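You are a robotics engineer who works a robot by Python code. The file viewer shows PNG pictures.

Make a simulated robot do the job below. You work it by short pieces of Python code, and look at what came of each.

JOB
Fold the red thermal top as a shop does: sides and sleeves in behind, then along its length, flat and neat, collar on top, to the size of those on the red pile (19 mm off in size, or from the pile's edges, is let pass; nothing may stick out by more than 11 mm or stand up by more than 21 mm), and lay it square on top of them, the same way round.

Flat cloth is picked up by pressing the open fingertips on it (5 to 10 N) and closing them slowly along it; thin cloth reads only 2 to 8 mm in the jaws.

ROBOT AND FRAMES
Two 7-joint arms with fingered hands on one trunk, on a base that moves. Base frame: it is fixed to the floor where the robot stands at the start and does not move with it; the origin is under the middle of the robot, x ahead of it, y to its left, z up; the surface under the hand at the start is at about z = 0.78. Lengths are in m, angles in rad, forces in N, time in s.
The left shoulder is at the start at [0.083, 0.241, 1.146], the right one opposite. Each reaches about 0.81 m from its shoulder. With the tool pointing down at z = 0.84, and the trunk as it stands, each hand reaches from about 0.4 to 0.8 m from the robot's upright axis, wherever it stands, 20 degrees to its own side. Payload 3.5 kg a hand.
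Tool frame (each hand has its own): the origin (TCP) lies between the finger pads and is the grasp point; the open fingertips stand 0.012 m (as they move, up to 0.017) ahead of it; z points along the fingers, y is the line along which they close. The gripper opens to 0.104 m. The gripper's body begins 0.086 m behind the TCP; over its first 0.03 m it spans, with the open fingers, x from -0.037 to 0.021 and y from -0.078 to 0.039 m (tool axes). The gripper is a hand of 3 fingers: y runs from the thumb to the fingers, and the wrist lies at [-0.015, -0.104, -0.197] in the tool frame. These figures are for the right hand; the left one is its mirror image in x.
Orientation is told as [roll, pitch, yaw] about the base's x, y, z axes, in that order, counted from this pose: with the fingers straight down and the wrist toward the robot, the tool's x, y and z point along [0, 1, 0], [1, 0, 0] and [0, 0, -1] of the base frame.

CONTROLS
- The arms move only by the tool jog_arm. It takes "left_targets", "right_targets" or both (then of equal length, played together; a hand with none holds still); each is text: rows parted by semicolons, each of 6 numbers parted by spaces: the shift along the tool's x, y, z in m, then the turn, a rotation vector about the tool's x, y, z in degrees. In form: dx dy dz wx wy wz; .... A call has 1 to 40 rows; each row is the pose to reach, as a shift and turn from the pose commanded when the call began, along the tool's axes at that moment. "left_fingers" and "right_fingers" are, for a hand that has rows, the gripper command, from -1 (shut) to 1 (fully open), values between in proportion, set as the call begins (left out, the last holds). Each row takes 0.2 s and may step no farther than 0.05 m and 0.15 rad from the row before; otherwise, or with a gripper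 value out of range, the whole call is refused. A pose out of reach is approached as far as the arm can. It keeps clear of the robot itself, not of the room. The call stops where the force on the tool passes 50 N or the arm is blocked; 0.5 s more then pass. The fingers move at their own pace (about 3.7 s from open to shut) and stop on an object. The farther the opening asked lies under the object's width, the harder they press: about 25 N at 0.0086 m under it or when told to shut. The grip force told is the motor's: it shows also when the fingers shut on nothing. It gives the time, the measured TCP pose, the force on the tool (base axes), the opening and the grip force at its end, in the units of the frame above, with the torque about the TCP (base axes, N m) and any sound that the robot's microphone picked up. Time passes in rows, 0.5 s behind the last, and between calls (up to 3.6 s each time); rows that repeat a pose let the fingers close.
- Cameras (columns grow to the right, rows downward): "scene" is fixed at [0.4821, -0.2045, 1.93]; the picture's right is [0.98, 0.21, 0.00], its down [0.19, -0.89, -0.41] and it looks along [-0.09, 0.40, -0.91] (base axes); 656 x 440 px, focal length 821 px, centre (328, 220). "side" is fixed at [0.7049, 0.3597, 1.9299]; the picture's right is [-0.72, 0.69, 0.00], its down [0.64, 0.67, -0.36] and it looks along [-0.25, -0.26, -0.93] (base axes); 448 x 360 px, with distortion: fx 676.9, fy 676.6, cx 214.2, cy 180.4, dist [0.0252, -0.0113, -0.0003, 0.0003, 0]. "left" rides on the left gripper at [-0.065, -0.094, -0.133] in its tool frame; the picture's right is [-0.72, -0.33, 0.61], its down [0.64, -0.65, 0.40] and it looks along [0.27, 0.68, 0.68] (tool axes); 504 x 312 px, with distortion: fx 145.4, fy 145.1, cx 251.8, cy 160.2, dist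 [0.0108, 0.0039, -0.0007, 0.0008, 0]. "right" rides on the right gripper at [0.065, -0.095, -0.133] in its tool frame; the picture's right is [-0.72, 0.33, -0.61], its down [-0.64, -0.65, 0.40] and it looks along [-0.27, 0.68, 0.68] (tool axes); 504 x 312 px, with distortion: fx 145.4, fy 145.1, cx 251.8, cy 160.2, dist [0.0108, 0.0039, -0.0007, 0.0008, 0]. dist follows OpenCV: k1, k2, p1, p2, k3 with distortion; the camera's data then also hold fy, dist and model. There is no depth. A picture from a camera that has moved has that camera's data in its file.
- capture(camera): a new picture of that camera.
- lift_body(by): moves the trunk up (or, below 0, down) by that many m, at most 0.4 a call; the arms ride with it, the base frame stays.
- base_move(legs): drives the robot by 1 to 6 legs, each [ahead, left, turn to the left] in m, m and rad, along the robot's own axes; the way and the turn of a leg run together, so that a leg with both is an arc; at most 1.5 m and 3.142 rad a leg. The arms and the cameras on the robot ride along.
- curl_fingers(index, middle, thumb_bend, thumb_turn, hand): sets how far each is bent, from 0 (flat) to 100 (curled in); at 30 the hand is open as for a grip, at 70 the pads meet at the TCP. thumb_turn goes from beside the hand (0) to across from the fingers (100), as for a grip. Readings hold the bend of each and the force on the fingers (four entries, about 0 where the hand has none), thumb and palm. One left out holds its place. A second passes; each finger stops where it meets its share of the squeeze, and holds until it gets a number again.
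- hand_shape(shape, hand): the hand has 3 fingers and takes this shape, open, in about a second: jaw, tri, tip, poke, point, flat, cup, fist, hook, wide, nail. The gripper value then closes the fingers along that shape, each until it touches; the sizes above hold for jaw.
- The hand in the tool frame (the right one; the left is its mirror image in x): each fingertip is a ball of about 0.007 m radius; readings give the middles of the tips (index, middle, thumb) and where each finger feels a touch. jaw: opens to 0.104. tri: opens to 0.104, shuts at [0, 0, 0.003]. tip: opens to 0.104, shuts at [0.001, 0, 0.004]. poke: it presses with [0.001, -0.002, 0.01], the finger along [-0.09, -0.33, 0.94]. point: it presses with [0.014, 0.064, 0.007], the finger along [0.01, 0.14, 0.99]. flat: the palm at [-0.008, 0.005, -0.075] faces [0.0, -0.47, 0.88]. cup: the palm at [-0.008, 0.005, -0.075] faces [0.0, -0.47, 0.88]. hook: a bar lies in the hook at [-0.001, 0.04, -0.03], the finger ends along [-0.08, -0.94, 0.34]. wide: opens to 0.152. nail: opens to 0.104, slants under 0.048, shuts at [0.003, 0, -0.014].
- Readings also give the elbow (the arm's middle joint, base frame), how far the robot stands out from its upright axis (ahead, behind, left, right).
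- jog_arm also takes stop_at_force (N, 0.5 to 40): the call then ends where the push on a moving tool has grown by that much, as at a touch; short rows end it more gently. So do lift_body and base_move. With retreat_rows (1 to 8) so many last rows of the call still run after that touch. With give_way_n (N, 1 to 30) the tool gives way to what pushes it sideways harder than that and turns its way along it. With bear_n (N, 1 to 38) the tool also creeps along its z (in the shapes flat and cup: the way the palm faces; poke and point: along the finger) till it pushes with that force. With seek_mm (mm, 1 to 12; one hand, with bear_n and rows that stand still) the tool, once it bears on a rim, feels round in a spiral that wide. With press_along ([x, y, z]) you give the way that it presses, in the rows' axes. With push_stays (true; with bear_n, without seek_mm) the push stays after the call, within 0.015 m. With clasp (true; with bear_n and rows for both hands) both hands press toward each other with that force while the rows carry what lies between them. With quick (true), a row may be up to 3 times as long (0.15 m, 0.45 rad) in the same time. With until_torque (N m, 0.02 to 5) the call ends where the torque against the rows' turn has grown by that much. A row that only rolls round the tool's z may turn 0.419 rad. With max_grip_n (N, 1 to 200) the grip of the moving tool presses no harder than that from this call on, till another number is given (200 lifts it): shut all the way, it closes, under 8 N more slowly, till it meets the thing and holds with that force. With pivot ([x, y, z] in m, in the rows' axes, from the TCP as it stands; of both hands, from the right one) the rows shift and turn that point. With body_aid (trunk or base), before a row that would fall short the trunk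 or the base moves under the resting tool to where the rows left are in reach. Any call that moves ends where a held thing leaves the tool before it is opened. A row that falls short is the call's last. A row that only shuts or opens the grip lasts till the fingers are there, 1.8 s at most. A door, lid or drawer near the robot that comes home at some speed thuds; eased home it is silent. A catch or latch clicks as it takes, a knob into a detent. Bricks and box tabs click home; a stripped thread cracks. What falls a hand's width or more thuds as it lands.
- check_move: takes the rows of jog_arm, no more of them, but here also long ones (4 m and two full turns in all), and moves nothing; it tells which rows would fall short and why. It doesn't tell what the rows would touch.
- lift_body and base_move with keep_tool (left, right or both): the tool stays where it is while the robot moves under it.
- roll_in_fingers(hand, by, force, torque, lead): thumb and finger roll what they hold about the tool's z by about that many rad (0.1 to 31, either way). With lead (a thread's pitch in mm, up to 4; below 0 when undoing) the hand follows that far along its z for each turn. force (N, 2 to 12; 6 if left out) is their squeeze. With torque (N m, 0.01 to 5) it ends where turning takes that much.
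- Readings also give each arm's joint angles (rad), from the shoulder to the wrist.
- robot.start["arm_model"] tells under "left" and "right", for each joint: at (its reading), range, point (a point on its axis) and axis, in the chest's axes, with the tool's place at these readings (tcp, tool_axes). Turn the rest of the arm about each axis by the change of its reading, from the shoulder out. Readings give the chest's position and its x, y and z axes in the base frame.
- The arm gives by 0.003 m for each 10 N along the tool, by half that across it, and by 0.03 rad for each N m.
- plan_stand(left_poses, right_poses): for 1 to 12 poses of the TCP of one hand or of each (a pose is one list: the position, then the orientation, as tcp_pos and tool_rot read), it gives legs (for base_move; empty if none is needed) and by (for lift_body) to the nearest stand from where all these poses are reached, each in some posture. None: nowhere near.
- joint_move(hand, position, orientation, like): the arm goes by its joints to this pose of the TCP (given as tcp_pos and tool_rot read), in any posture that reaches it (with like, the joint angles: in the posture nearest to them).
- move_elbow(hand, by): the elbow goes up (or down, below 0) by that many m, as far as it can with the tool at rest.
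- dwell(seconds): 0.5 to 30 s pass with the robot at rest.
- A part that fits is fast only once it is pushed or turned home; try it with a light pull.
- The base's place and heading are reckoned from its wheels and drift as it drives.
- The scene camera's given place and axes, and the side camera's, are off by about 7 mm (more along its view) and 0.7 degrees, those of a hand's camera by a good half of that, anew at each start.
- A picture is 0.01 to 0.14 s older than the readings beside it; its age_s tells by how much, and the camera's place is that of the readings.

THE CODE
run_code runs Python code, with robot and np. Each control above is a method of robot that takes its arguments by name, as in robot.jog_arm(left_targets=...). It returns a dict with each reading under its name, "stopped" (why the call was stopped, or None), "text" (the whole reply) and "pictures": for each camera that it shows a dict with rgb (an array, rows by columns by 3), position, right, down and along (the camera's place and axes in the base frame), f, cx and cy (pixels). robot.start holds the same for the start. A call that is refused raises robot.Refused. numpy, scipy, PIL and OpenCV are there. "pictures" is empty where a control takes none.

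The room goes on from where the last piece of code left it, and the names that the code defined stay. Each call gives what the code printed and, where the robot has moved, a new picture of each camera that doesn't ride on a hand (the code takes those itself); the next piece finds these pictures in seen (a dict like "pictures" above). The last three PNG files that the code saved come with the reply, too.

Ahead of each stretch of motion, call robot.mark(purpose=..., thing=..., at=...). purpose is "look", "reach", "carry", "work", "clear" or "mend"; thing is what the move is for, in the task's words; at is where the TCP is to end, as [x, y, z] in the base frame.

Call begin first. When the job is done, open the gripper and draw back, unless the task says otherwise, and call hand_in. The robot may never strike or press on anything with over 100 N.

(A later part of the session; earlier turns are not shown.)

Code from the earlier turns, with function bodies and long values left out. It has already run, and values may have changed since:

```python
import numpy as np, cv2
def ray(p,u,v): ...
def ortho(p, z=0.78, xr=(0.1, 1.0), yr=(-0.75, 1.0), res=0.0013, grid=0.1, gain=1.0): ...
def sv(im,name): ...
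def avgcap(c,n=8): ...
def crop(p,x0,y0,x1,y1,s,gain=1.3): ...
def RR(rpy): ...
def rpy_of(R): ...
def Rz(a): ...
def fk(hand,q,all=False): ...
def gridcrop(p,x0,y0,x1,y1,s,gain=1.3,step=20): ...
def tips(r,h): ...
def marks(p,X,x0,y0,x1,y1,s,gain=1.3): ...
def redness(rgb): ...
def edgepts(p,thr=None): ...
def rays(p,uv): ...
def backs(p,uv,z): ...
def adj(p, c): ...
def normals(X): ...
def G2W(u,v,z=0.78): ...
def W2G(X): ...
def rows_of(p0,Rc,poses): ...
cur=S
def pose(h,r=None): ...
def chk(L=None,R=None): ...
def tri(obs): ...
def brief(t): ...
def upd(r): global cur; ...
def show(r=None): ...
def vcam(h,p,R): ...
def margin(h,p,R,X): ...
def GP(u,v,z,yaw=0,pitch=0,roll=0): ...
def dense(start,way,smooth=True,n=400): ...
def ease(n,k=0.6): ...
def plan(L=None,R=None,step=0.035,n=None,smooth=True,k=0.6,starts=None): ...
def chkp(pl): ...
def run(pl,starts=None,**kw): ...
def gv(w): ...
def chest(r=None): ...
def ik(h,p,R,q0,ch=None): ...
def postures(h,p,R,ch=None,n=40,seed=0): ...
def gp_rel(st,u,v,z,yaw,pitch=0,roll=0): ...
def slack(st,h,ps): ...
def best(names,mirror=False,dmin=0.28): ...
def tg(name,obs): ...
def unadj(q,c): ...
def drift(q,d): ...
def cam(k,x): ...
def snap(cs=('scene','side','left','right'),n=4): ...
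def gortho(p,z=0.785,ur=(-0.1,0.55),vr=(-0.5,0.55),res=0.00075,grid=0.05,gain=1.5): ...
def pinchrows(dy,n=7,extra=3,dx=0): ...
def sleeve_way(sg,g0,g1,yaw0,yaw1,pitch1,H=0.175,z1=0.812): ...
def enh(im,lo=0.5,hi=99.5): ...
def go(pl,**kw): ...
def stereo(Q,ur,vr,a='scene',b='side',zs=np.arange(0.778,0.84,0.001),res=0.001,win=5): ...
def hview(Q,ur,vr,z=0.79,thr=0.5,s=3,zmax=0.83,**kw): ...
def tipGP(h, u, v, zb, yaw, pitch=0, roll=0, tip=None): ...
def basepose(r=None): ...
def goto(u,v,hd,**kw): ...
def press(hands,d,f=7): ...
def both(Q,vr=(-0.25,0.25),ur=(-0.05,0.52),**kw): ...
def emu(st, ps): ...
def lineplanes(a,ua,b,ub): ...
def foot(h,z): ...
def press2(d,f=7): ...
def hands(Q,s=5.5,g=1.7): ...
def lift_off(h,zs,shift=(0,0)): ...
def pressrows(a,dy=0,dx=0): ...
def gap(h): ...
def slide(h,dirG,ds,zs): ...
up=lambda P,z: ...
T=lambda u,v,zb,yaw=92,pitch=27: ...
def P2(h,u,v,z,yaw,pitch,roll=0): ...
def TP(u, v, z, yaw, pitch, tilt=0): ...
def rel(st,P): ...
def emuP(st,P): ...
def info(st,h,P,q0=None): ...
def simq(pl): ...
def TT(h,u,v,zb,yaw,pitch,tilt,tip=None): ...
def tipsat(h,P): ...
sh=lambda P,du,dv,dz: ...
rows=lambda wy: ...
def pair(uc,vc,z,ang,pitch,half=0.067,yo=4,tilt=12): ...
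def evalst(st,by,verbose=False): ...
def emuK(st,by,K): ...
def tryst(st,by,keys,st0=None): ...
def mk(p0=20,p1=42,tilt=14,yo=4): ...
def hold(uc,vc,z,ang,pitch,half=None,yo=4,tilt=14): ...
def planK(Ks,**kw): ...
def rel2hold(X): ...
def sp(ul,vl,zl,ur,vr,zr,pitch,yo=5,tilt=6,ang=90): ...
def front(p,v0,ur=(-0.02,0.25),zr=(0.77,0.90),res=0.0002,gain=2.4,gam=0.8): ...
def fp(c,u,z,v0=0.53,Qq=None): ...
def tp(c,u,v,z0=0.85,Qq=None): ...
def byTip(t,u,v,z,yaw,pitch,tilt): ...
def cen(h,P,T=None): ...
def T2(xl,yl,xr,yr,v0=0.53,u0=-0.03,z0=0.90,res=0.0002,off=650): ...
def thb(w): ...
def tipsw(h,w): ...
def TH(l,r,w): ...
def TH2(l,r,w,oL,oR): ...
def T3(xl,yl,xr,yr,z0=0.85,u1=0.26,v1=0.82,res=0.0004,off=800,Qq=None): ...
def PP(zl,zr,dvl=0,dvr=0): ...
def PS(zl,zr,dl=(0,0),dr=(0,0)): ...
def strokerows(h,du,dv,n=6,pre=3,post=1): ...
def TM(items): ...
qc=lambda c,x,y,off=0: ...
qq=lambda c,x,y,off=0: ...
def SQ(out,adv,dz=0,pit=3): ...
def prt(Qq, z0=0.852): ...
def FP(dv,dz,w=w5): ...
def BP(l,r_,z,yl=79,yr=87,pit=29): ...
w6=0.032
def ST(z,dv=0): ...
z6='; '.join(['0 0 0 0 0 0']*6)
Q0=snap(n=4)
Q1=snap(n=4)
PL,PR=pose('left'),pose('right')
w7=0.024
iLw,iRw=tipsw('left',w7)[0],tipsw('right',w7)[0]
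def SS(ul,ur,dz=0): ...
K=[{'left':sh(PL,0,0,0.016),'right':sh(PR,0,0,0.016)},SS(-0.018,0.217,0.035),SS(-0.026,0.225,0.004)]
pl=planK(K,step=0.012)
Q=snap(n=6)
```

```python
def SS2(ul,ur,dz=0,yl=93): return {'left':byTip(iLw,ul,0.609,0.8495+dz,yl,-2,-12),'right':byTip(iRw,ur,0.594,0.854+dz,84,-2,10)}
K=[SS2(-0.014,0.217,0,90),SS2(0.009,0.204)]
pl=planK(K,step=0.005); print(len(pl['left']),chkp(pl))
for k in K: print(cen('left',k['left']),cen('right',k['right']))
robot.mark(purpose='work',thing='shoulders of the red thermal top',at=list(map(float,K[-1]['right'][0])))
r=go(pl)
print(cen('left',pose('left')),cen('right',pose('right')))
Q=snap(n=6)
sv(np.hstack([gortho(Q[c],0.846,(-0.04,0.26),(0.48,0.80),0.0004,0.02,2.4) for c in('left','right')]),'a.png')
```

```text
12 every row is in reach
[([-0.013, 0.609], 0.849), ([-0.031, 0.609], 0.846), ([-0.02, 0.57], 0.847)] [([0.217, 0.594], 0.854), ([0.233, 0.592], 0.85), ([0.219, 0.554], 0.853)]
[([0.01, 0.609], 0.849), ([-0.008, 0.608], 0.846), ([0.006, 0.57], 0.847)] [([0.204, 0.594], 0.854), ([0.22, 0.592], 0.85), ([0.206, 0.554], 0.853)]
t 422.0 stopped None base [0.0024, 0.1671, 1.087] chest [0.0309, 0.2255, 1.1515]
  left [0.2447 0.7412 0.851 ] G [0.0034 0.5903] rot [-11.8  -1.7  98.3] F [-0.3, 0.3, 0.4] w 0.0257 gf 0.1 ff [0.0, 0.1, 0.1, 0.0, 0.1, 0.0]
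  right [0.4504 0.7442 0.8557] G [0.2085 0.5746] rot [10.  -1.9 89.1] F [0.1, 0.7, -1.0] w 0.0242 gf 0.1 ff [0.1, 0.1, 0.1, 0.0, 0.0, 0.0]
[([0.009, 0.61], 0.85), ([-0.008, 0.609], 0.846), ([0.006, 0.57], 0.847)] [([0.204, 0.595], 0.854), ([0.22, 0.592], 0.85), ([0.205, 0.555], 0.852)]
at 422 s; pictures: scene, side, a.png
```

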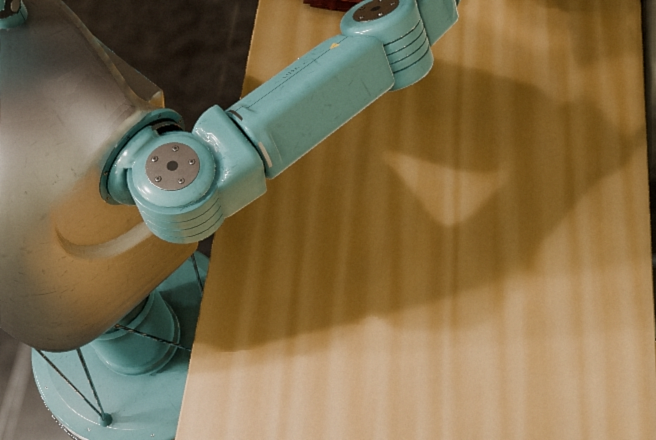

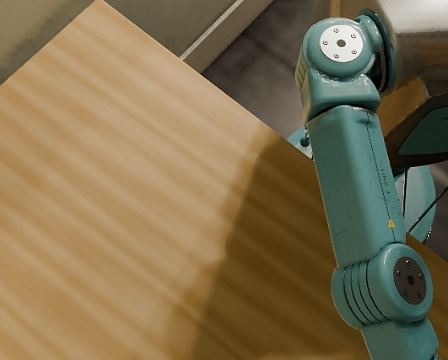

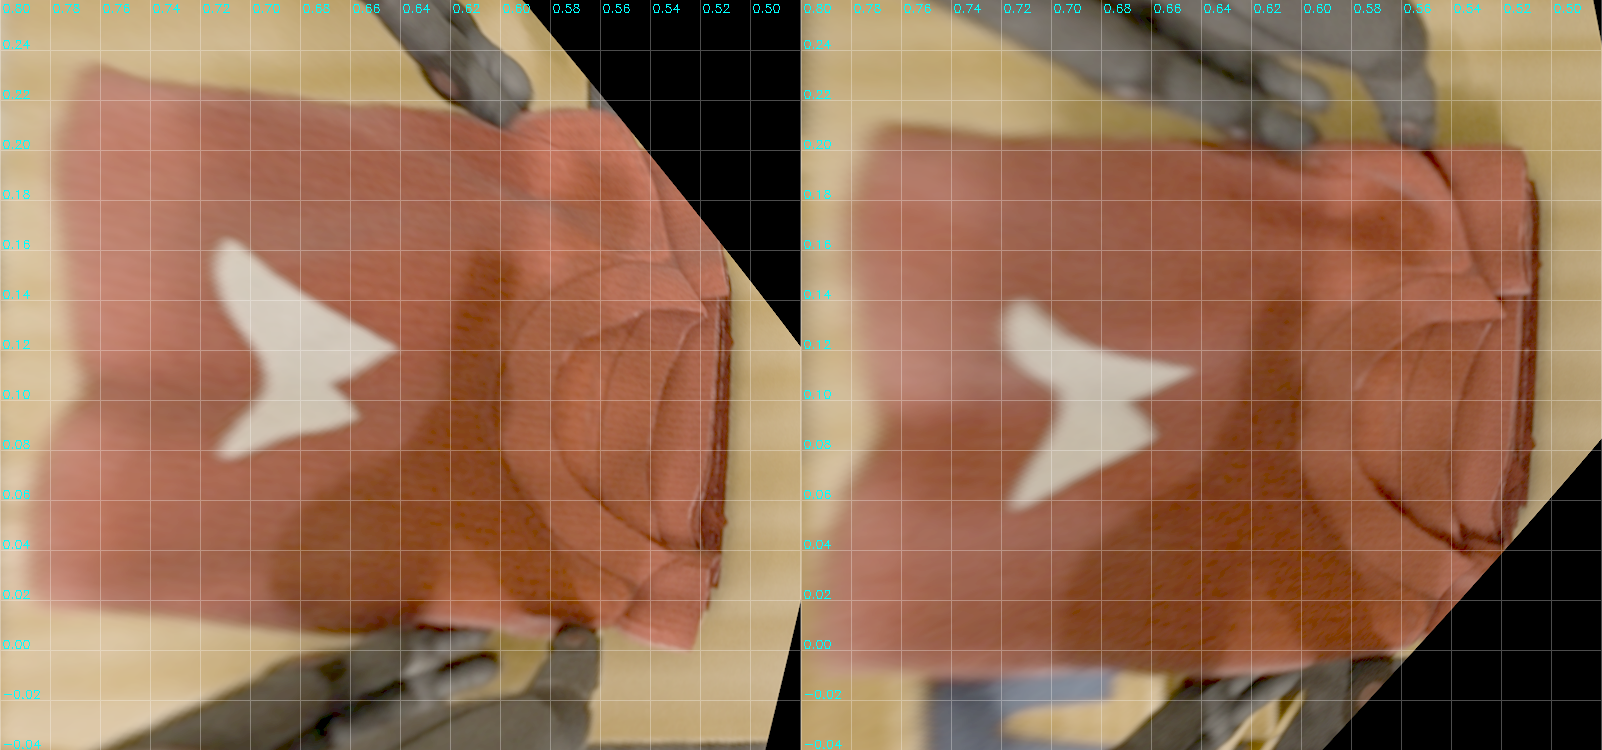

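```python
K=[SS2(0.018,0.199,0.001)]
r=go(planK(K,step=0.003))
print(cen('left',pose('left')),cen('right',pose('right')))
Q=snap(n=6)
sv(np.hstack([gortho(Q[c],0.846,(-0.04,0.26),(0.48,0.80),0.0004,0.02,2.4) for c in('left','right')]),'a.png')
sv(np.vstack([gridcrop(Q['left'],200,110,420,280,5,2.0),gridcrop(Q['right'],84,110,304,280,5,2.0)]),'b.png')
```

```text
t 423.5 stopped None base [0.0024, 0.1671, 1.087] chest [0.0308, 0.2253, 1.1515]
  left [0.2534 0.7406 0.8525] G [0.012  0.5889] rot [-12.2  -2.2  98.3] F [-0.2, 0.4, 0.7] w 0.0245 gf 0.1 ff [0.0, 0.1, 0.0, 0.0, 0.1, 0.0]
  right [0.4452 0.7434 0.8574] G [0.2032 0.5743] rot [10.  -2.  89.1] F [-0.1, 1.9, -1.6] w 0.0242 gf 0.1 ff [0.0, 0.0, 0.0, 0.1, 0.0, 0.0]
[([0.017, 0.609], 0.851), ([0.001, 0.608], 0.847), ([0.014, 0.569], 0.849)] [([0.199, 0.594], 0.855), ([0.215, 0.592], 0.852), ([0.2, 0.554], 0.854)]
at 424 s; pictures: scene, side, a.png, b.png
```

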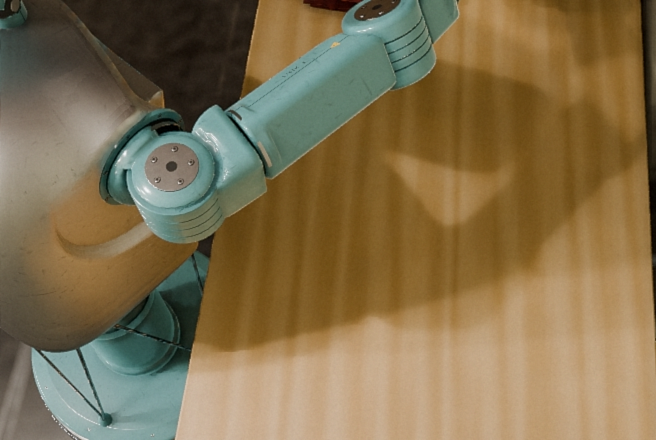

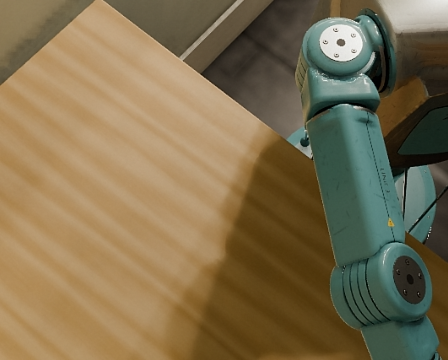

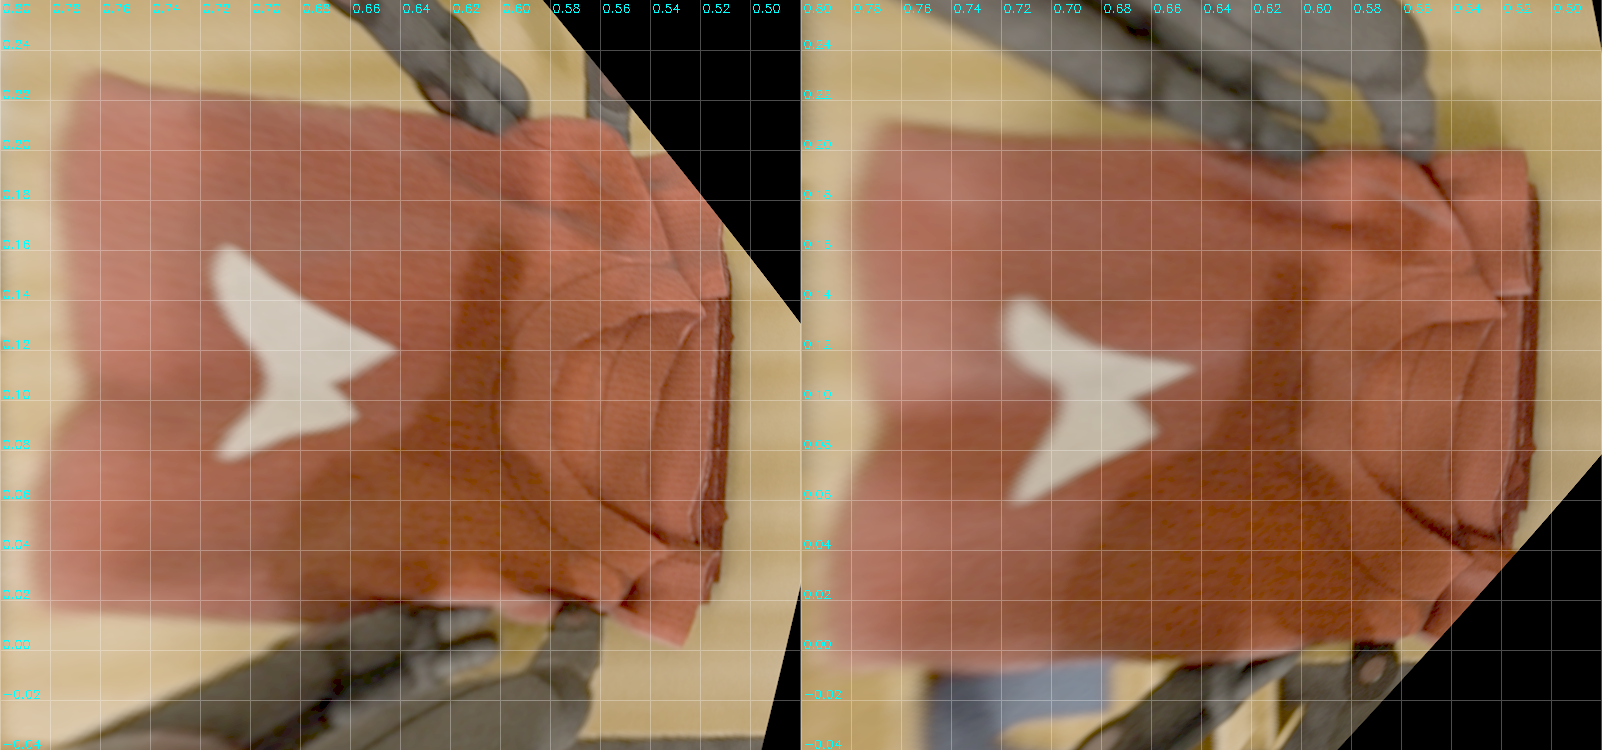

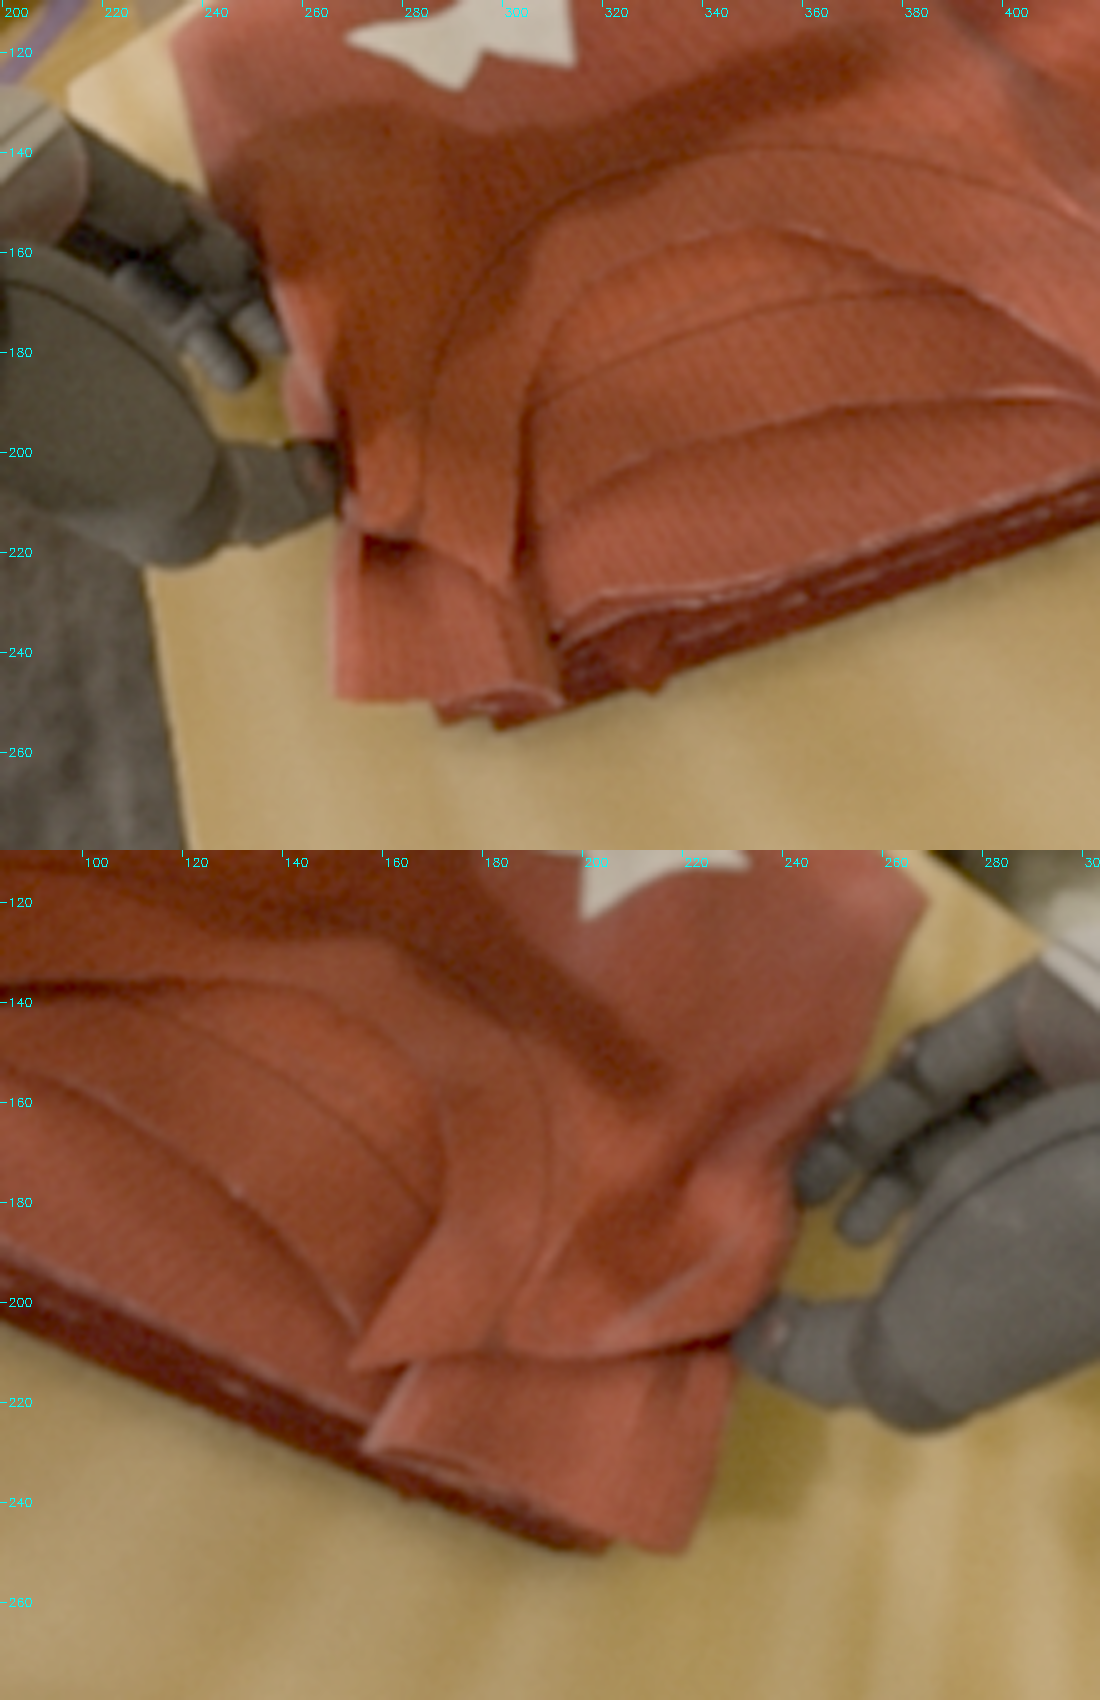

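```python
K=[SS2(-0.004,0.213,0.001),SS2(-0.020,0.223,0.004,88)]
robot.mark(purpose='clear',thing='red thermal top',at=list(map(float,K[-1]['right'][0])))
r=go(planK(K,step=0.007))
print(cen('left',pose('left')),cen('right',pose('right')))
Q=snap(n=6)
for c in('left','right'): print(c,W2G(Q[c]['position']).round(3),Q[c]['position'][2].round(3))
sv(np.hstack([gortho(Q[c],0.846,(-0.04,0.26),(0.48,0.80),0.0004,0.02,2.4) for c in('left','right')]),'a.png')
```

```text
t 425.3 stopped None base [0.0024, 0.1671, 1.087] chest [0.0309, 0.2255, 1.1515]
  left [0.2146 0.7388 0.8551] G [-0.0268  0.5907] rot [-11.9  -2.   93.2] F [0.6, 0.0, -0.2] w 0.0248 gf 0.1 ff [0.0, 0.0, 0.1, 0.0, 0.0, 0.1]
  right [0.469  0.7453 0.859 ] G [0.2271 0.574 ] rot [10.  -1.9 89.1] F [0.0, -0.1, -1.3] w 0.0242 gf 0.1 ff [0.0, 0.0, 0.0, 0.1, 0.0, 0.0]
[([-0.02, 0.61], 0.853), ([-0.036, 0.61], 0.85), ([-0.026, 0.571], 0.851)] [([0.223, 0.594], 0.857), ([0.238, 0.592], 0.853), ([0.224, 0.554], 0.856)]
left [0.007 0.488] 0.998
right [0.178 0.482] 0.997
at 425 s; pictures: scene, side, a.png
```

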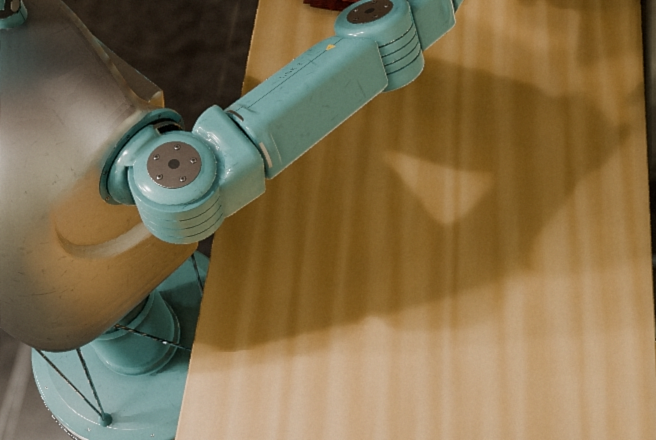

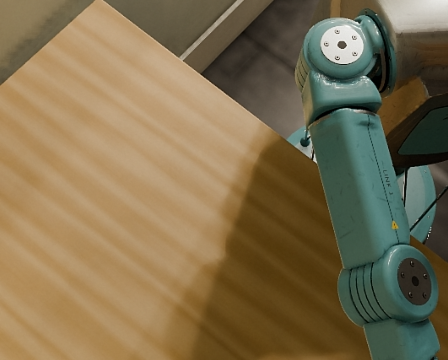

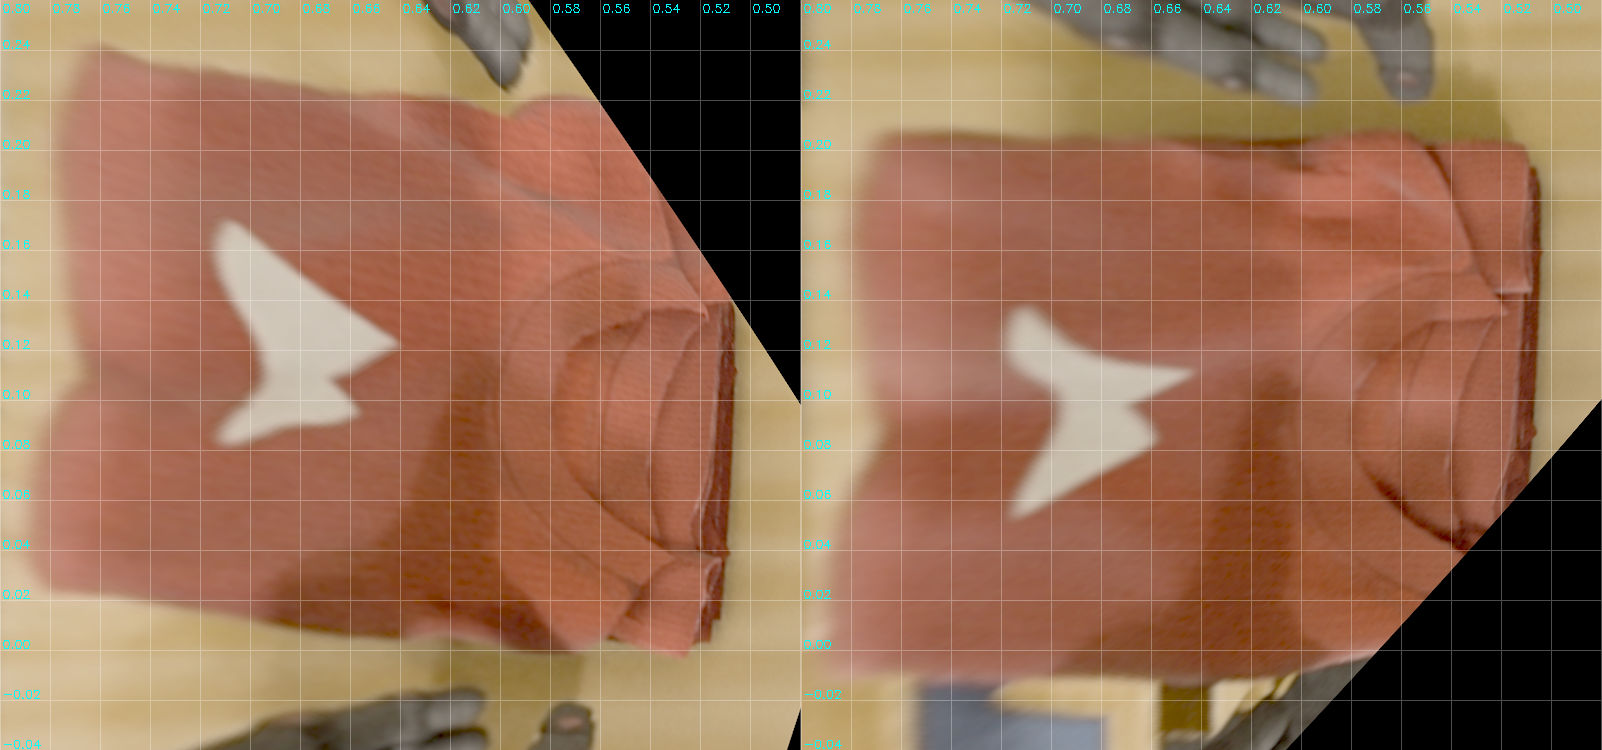

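```python
PL,PR=pose('left'),pose('right')
K=[{'left':sh(PL,0,-0.02,0.03),'right':sh(PR,0,-0.02,0.03)},sp(0.015,0.47,0.90,0.205,0.47,0.90,-36,yo=4,tilt=6)]
pl=planK(K,step=0.02)
r=go(pl,left_fingers=gv(0.05),right_fingers=gv(0.05))
Q=snap(n=12)
for c in('left','right'): print(c,W2G(Q[c]['position']).round(3),Q[c]['position'][2].round(3))
sv(np.vstack([front(Q[c],0.52,(-0.03,0.25),(0.77,0.90),gain=2.8) for c in('left','right')]),'a.png')
sv(np.vstack([front(Q[c],0.72,(-0.06,0.28),(0.83,0.92),res=0.00025,gain=1.6) for c in('left','right')]),'b.png')
```

```text
t 428.2 stopped None base [0.0024, 0.1671, 1.087] chest [0.0308, 0.2256, 1.151]
  left [0.2671 0.6228 0.9003] G [0.0149 0.4704] rot [ -6.2 -35.9  91.2] F [0.0, 1.7, -0.1] w 0.049 gf 0.1 ff [0.1, 0.0, 0.0, 0.1, 0.0, 0.0]
  right [0.4572 0.64   0.9009] G [0.2058 0.4702] rot [  5.9 -36.1  99.3] F [-0.2, 0.1, 0.0] w 0.0484 gf 0.1 ff [0.0, 0.0, 0.0, 0.0, 0.0, 0.0]
left [0.055 0.306] 0.959
right [0.168 0.312] 0.958
at 428 s; pictures: scene, side, a.png, b.png
```

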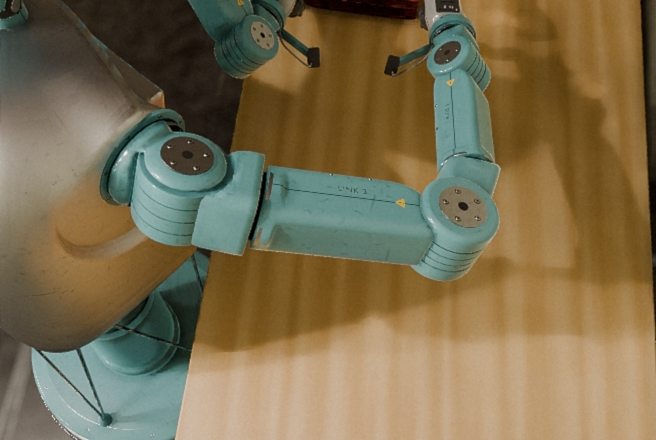

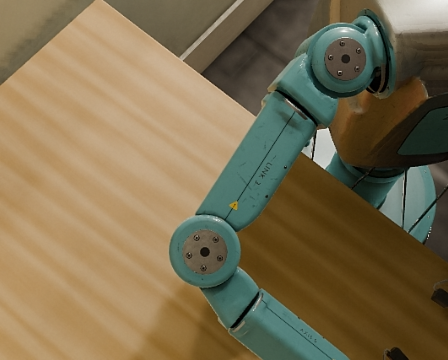

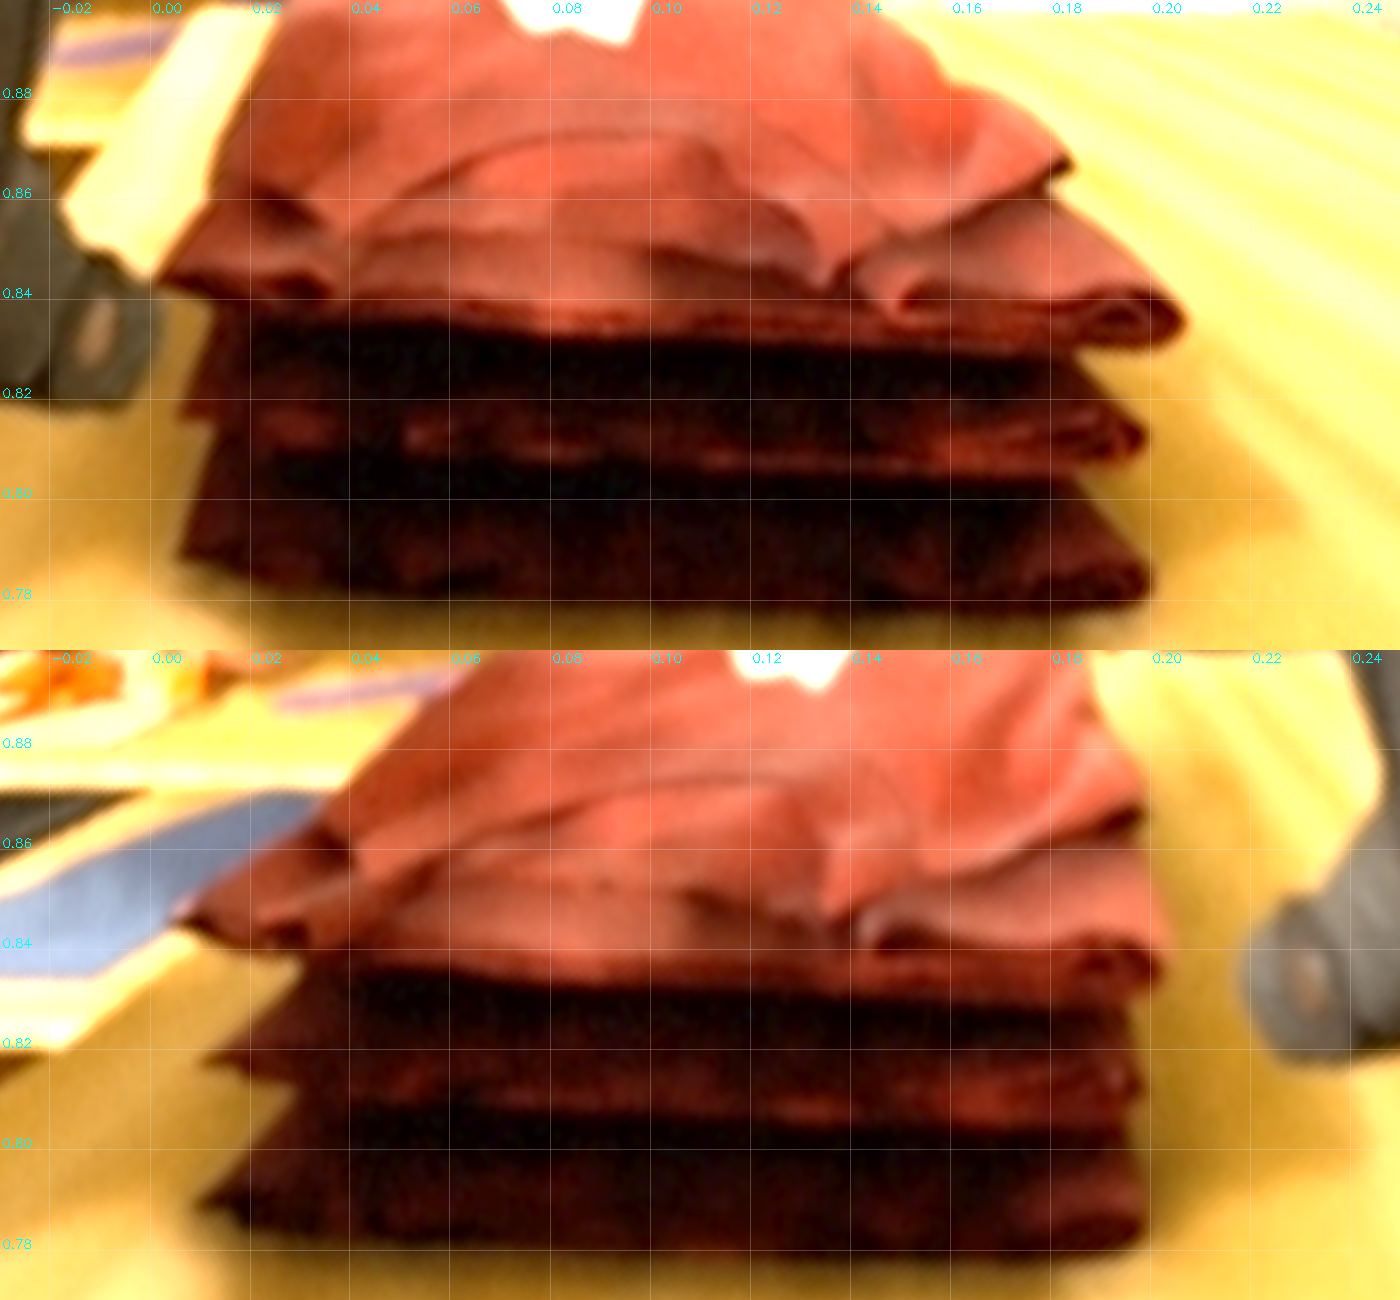

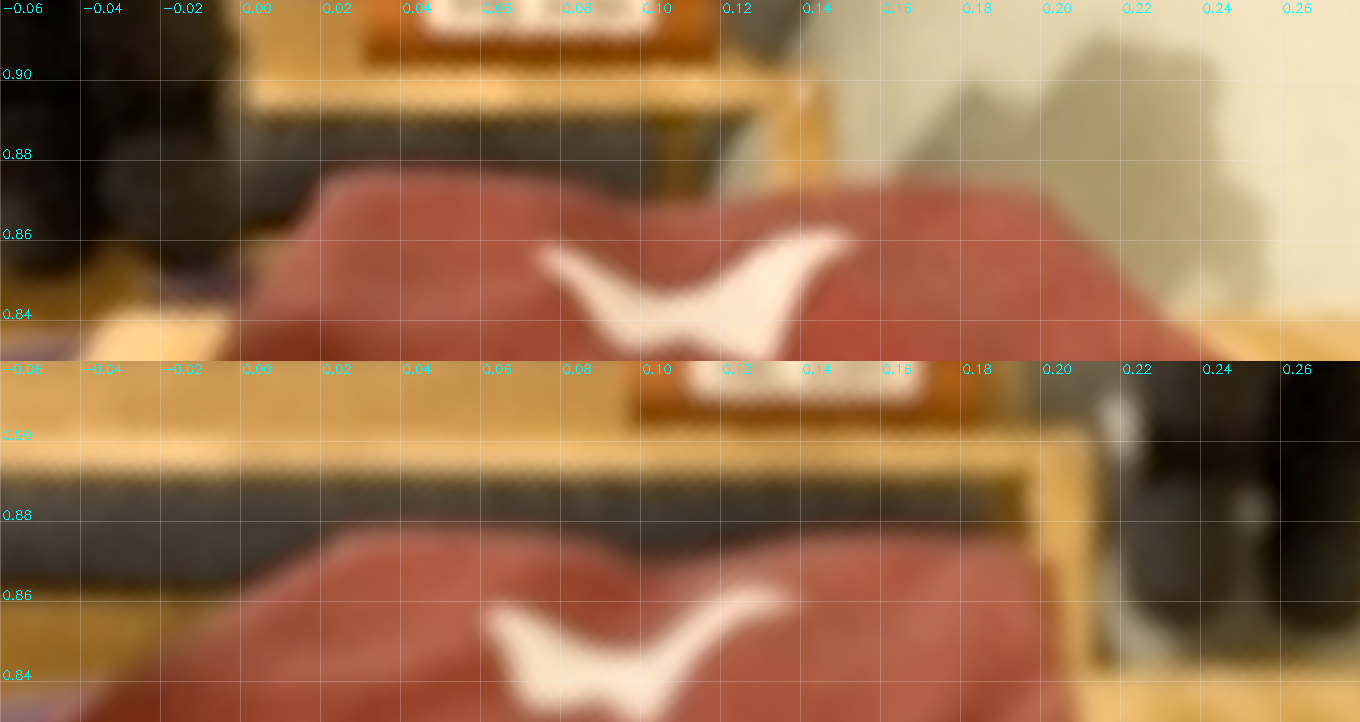

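```python
F={'bottom L':(175,553,195,1203),'bottom R':(1153,580,1147,1230),'upper L':(180,415,203,1059),'upper R':(1149,437,1143,1085),'our L':(155,281,180,918),'our R':(1188,322,1165,972),'Lflap':(335,295,310,940),'Rflap':(897,308,865,952),'R tip':(826,288,828,922),'R sh':(1076,166,1147,815),'print':(625,45,818,692)}
M={}
for k,v in F.items():
    M[k]=T2(*v,v0=0.52); print(k,M[k])
a,b_=M['upper L'][0],M['upper R'][0]; c0=(a+b_)/2; e1=(b_-a)/np.linalg.norm(b_-a); e2_=np.array([-e1[1],e1[0]])
print('pile width',np.linalg.norm(b_-a),'angle',np.degrees(np.arctan2(e1[1],e1[0])))
for k in M: print(k,'across %.1f along %.1f'%(1000*(M[k][0]-c0)@e1,1000*(M[k][0]-c0)@e2_))
for k,p in {'L sh':(-0.001,0.58),'fold L':(0.03,0.75),'fold R':(0.19,0.738),'fold Lside':(0.018,0.73),'fold Rside':(0.203,0.72)}.items(): print(k,'across %.1f along %.1f'%(1000*(np.array(p)-c0)@e1,1000*(np.array(p)-c0)@e2_))
sv(np.hstack([gortho(Q[c],0.85,(-0.04,0.26),(0.47,0.66),0.0003,0.02,2.2) for c in('left','right')]),'b.png')
```

```text
bottom L (array([0.0032, 0.5277]), np.float64(0.7832), np.float64(0.0))
bottom R (array([0.1991, 0.5177]), np.float64(0.7859), np.float64(0.0))
upper L (array([0.0041, 0.5283]), np.float64(0.812), np.float64(0.3))
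upper R (array([0.1983, 0.5178]), np.float64(0.8143), np.float64(0.1))
our L (array([-0.0011,  0.5285]), np.float64(0.8405), np.float64(0.7))
our R (array([0.2015, 0.5115]), np.float64(0.8405), np.float64(0.0))
Lflap (array([0.0378, 0.511 ]), np.float64(0.8465), np.float64(0.3))
Rflap (array([0.1443, 0.5087]), np.float64(0.8454), np.float64(0.3))
R tip (array([0.1353, 0.521 ]), np.float64(0.8434), np.float64(0.7))
R sh (array([0.2041, 0.551 ]), np.float64(0.8534), np.float64(0.0))
print (array([0.1156, 0.6301]), np.float64(0.8563), np.float64(0.0))
pile width 0.1944836496983744 angle -3.094853126905405
bottom L across -98.1 along -0.6
bottom R across 98.0 along -0.1
upper L across -97.2 along 0.0
upper R across 97.2 along 0.0
our L across -102.4 along -0.1
our R across 100.8 along -6.1
Lflap across -62.7 along -15.5
Rflap across 43.8 along -12.0
R tip across 34.2 along -0.2
R sh across 101.2 along 33.5
print across 8.6 along 107.7
L sh across -105.1 along 51.3
fold L across -83.3 along 222.8
fold R across 77.1 along 219.4
fold Lside across -94.3 along 202.2
fold Rside across 91.0 along 202.2
at 428 s; pictures: b.png
```

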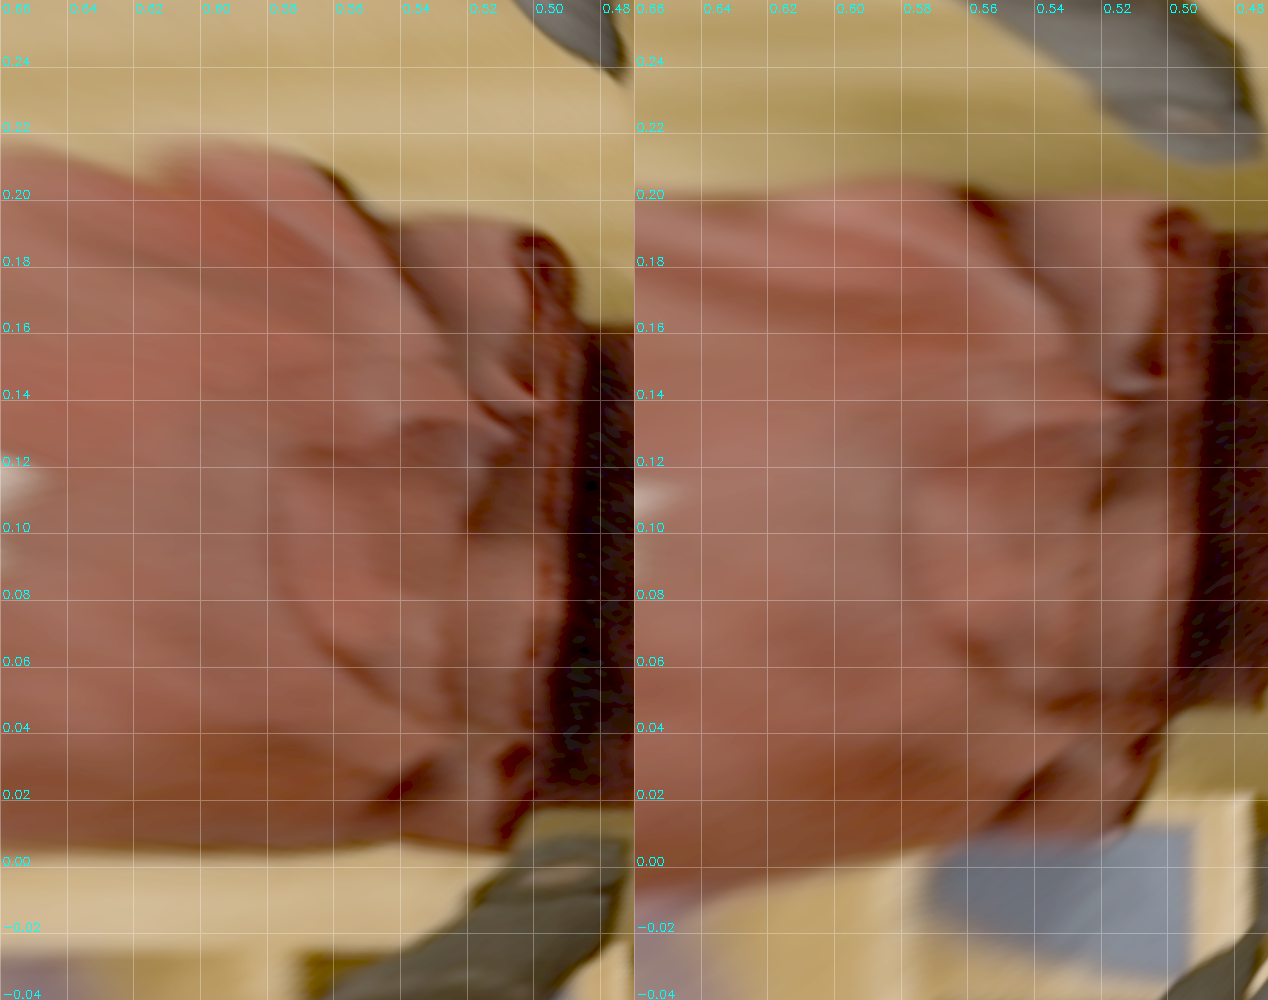

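```python
TL,TR=np.array(cur['left_fingertips']),np.array(cur['right_fingertips'])
def HC(ul,ur,dz=0,dv=0): return {'left':byTip(TL[2],ul,0.535+dv,0.8435+dz,86,-36,-8),'right':byTip(TR[2],ur,0.521+dv,0.8435+dz,90,-36,8)}
K=[HC(-0.016,0.218,0.022,-0.035),HC(-0.020,0.220,0.002,-0.002),HC(-0.012,0.212),HC(0.010,0.199)]
p1=planK(K[:3],step=0.012)
print(chkp(p1),chkp(planK(K,step=0.012)))
for i in range(len(p1['left'])): print(cen('left',p1['left'][i])[::2],cen('right',p1['right'][i])[::2])
print(cen('left',K[3]['left']),cen('right',K[3]['right']))
```

```text
every row is in reach every row is in reach
[([0.02, 0.503], 0.916), ([0.008, 0.45], 0.878)] [([0.2, 0.503], 0.916), ([0.209, 0.45], 0.878)]
[([0.014, 0.511], 0.915), ([0.003, 0.458], 0.877)] [([0.203, 0.51], 0.915), ([0.211, 0.457], 0.876)]
[([0.008, 0.521], 0.913), ([-0.003, 0.469], 0.875)] [([0.207, 0.519], 0.912), ([0.214, 0.466], 0.873)]
[([0.002, 0.533], 0.91), ([-0.009, 0.481], 0.872)] [([0.21, 0.53], 0.908), ([0.217, 0.476], 0.87)]
[([-0.003, 0.546], 0.906), ([-0.014, 0.493], 0.868)] [([0.212, 0.541], 0.904), ([0.218, 0.487], 0.865)]
[([-0.006, 0.559], 0.901), ([-0.017, 0.506], 0.863)] [([0.213, 0.553], 0.897), ([0.219, 0.499], 0.859)]
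[([-0.008, 0.572], 0.893), ([-0.019, 0.52], 0.855)] [([0.214, 0.564], 0.89), ([0.22, 0.511], 0.852)]
[([-0.009, 0.582], 0.886), ([-0.02, 0.529], 0.848)] [([0.214, 0.571], 0.886), ([0.22, 0.518], 0.847)]
[([-0.007, 0.586], 0.883), ([-0.019, 0.534], 0.845)] [([0.212, 0.573], 0.883), ([0.218, 0.52], 0.845)]
[([-0.001, 0.588], 0.882), ([-0.012, 0.535], 0.844)] [([0.206, 0.575], 0.882), ([0.212, 0.521], 0.844)]
[([0.021, 0.588], 0.882), ([0.005, 0.59], 0.88), ([0.01, 0.535], 0.844)] [([0.193, 0.575], 0.882), ([0.21, 0.574], 0.88), ([0.199, 0.521], 0.844)]
at 428 s; pictures: scene, side
```

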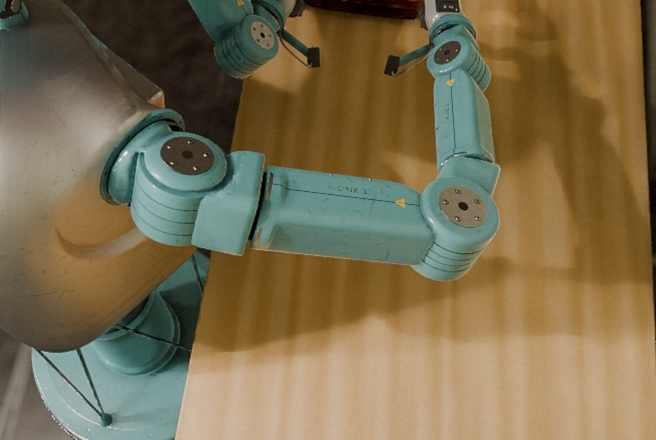

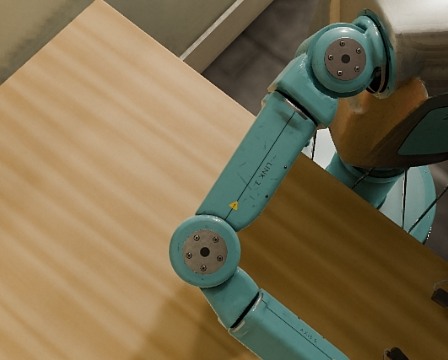

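```python
robot.mark(purpose='work',thing='hem corners of the red thermal top',at=list(map(float,K[3]['right'][0])))
r=go(p1)
print(cen('left',pose('left'))[2],cen('right',pose('right'))[2])
Q0=snap(n=6)
r=go(planK(K[3:],step=0.004))
print(cen('left',pose('left'))[2],cen('right',pose('right'))[2])
Q=snap(n=6)
sv(np.vstack([front(Q0[c],0.52,(-0.03,0.25),(0.78,0.88),gain=2.8) for c in('left','right')]),'a.png')
sv(np.vstack([front(Q[c],0.52,(-0.03,0.25),(0.78,0.88),gain=2.8) for c in('left','right')]),'b.png')
```

```text
t 430.5 stopped None base [0.0025, 0.1671, 1.087] chest [0.0308, 0.2254, 1.1518]
  left [0.2342 0.7095 0.8649] G [-0.01    0.5597] rot [ -7.5 -35.9  91. ] F [-0.3, 1.0, -0.2] w 0.049 gf 0.0 ff [0.1, 0.1, 0.0, 0.0, 0.0, 0.1]
  right [0.4566 0.7164 0.8647] G [0.2121 0.5464] rot [  7.8 -35.9  95.4] F [0.1, -0.3, -1.1] w 0.0484 gf 0.1 ff [0.0, 0.0, 0.0, 0.0, 0.1, 0.0]
([-0.013, 0.534], 0.843) ([0.211, 0.521], 0.843)
t 432.0 stopped None base [0.0025, 0.1671, 1.087] chest [0.0309, 0.2253, 1.1518]
  left [0.2566 0.712  0.8659] G [0.0126 0.5602] rot [ -8.1 -35.9  91.3] F [-0.2, 1.2, 0.0] w 0.0493 gf 0.1 ff [0.1, 0.0, 0.1, 0.0, 0.2, 0.0]
  right [0.4451 0.7147 0.8659] G [0.2005 0.5457] rot [  8.4 -35.9  95. ] F [-0.6, 0.6, -0.2] w 0.0484 gf 0.0 ff [0.1, 0.1, 0.1, 0.0, 0.1, 0.0]
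([0.01, 0.535], 0.844) ([0.2, 0.521], 0.844)
at 432 s; pictures: scene, side, a.png, b.png
```

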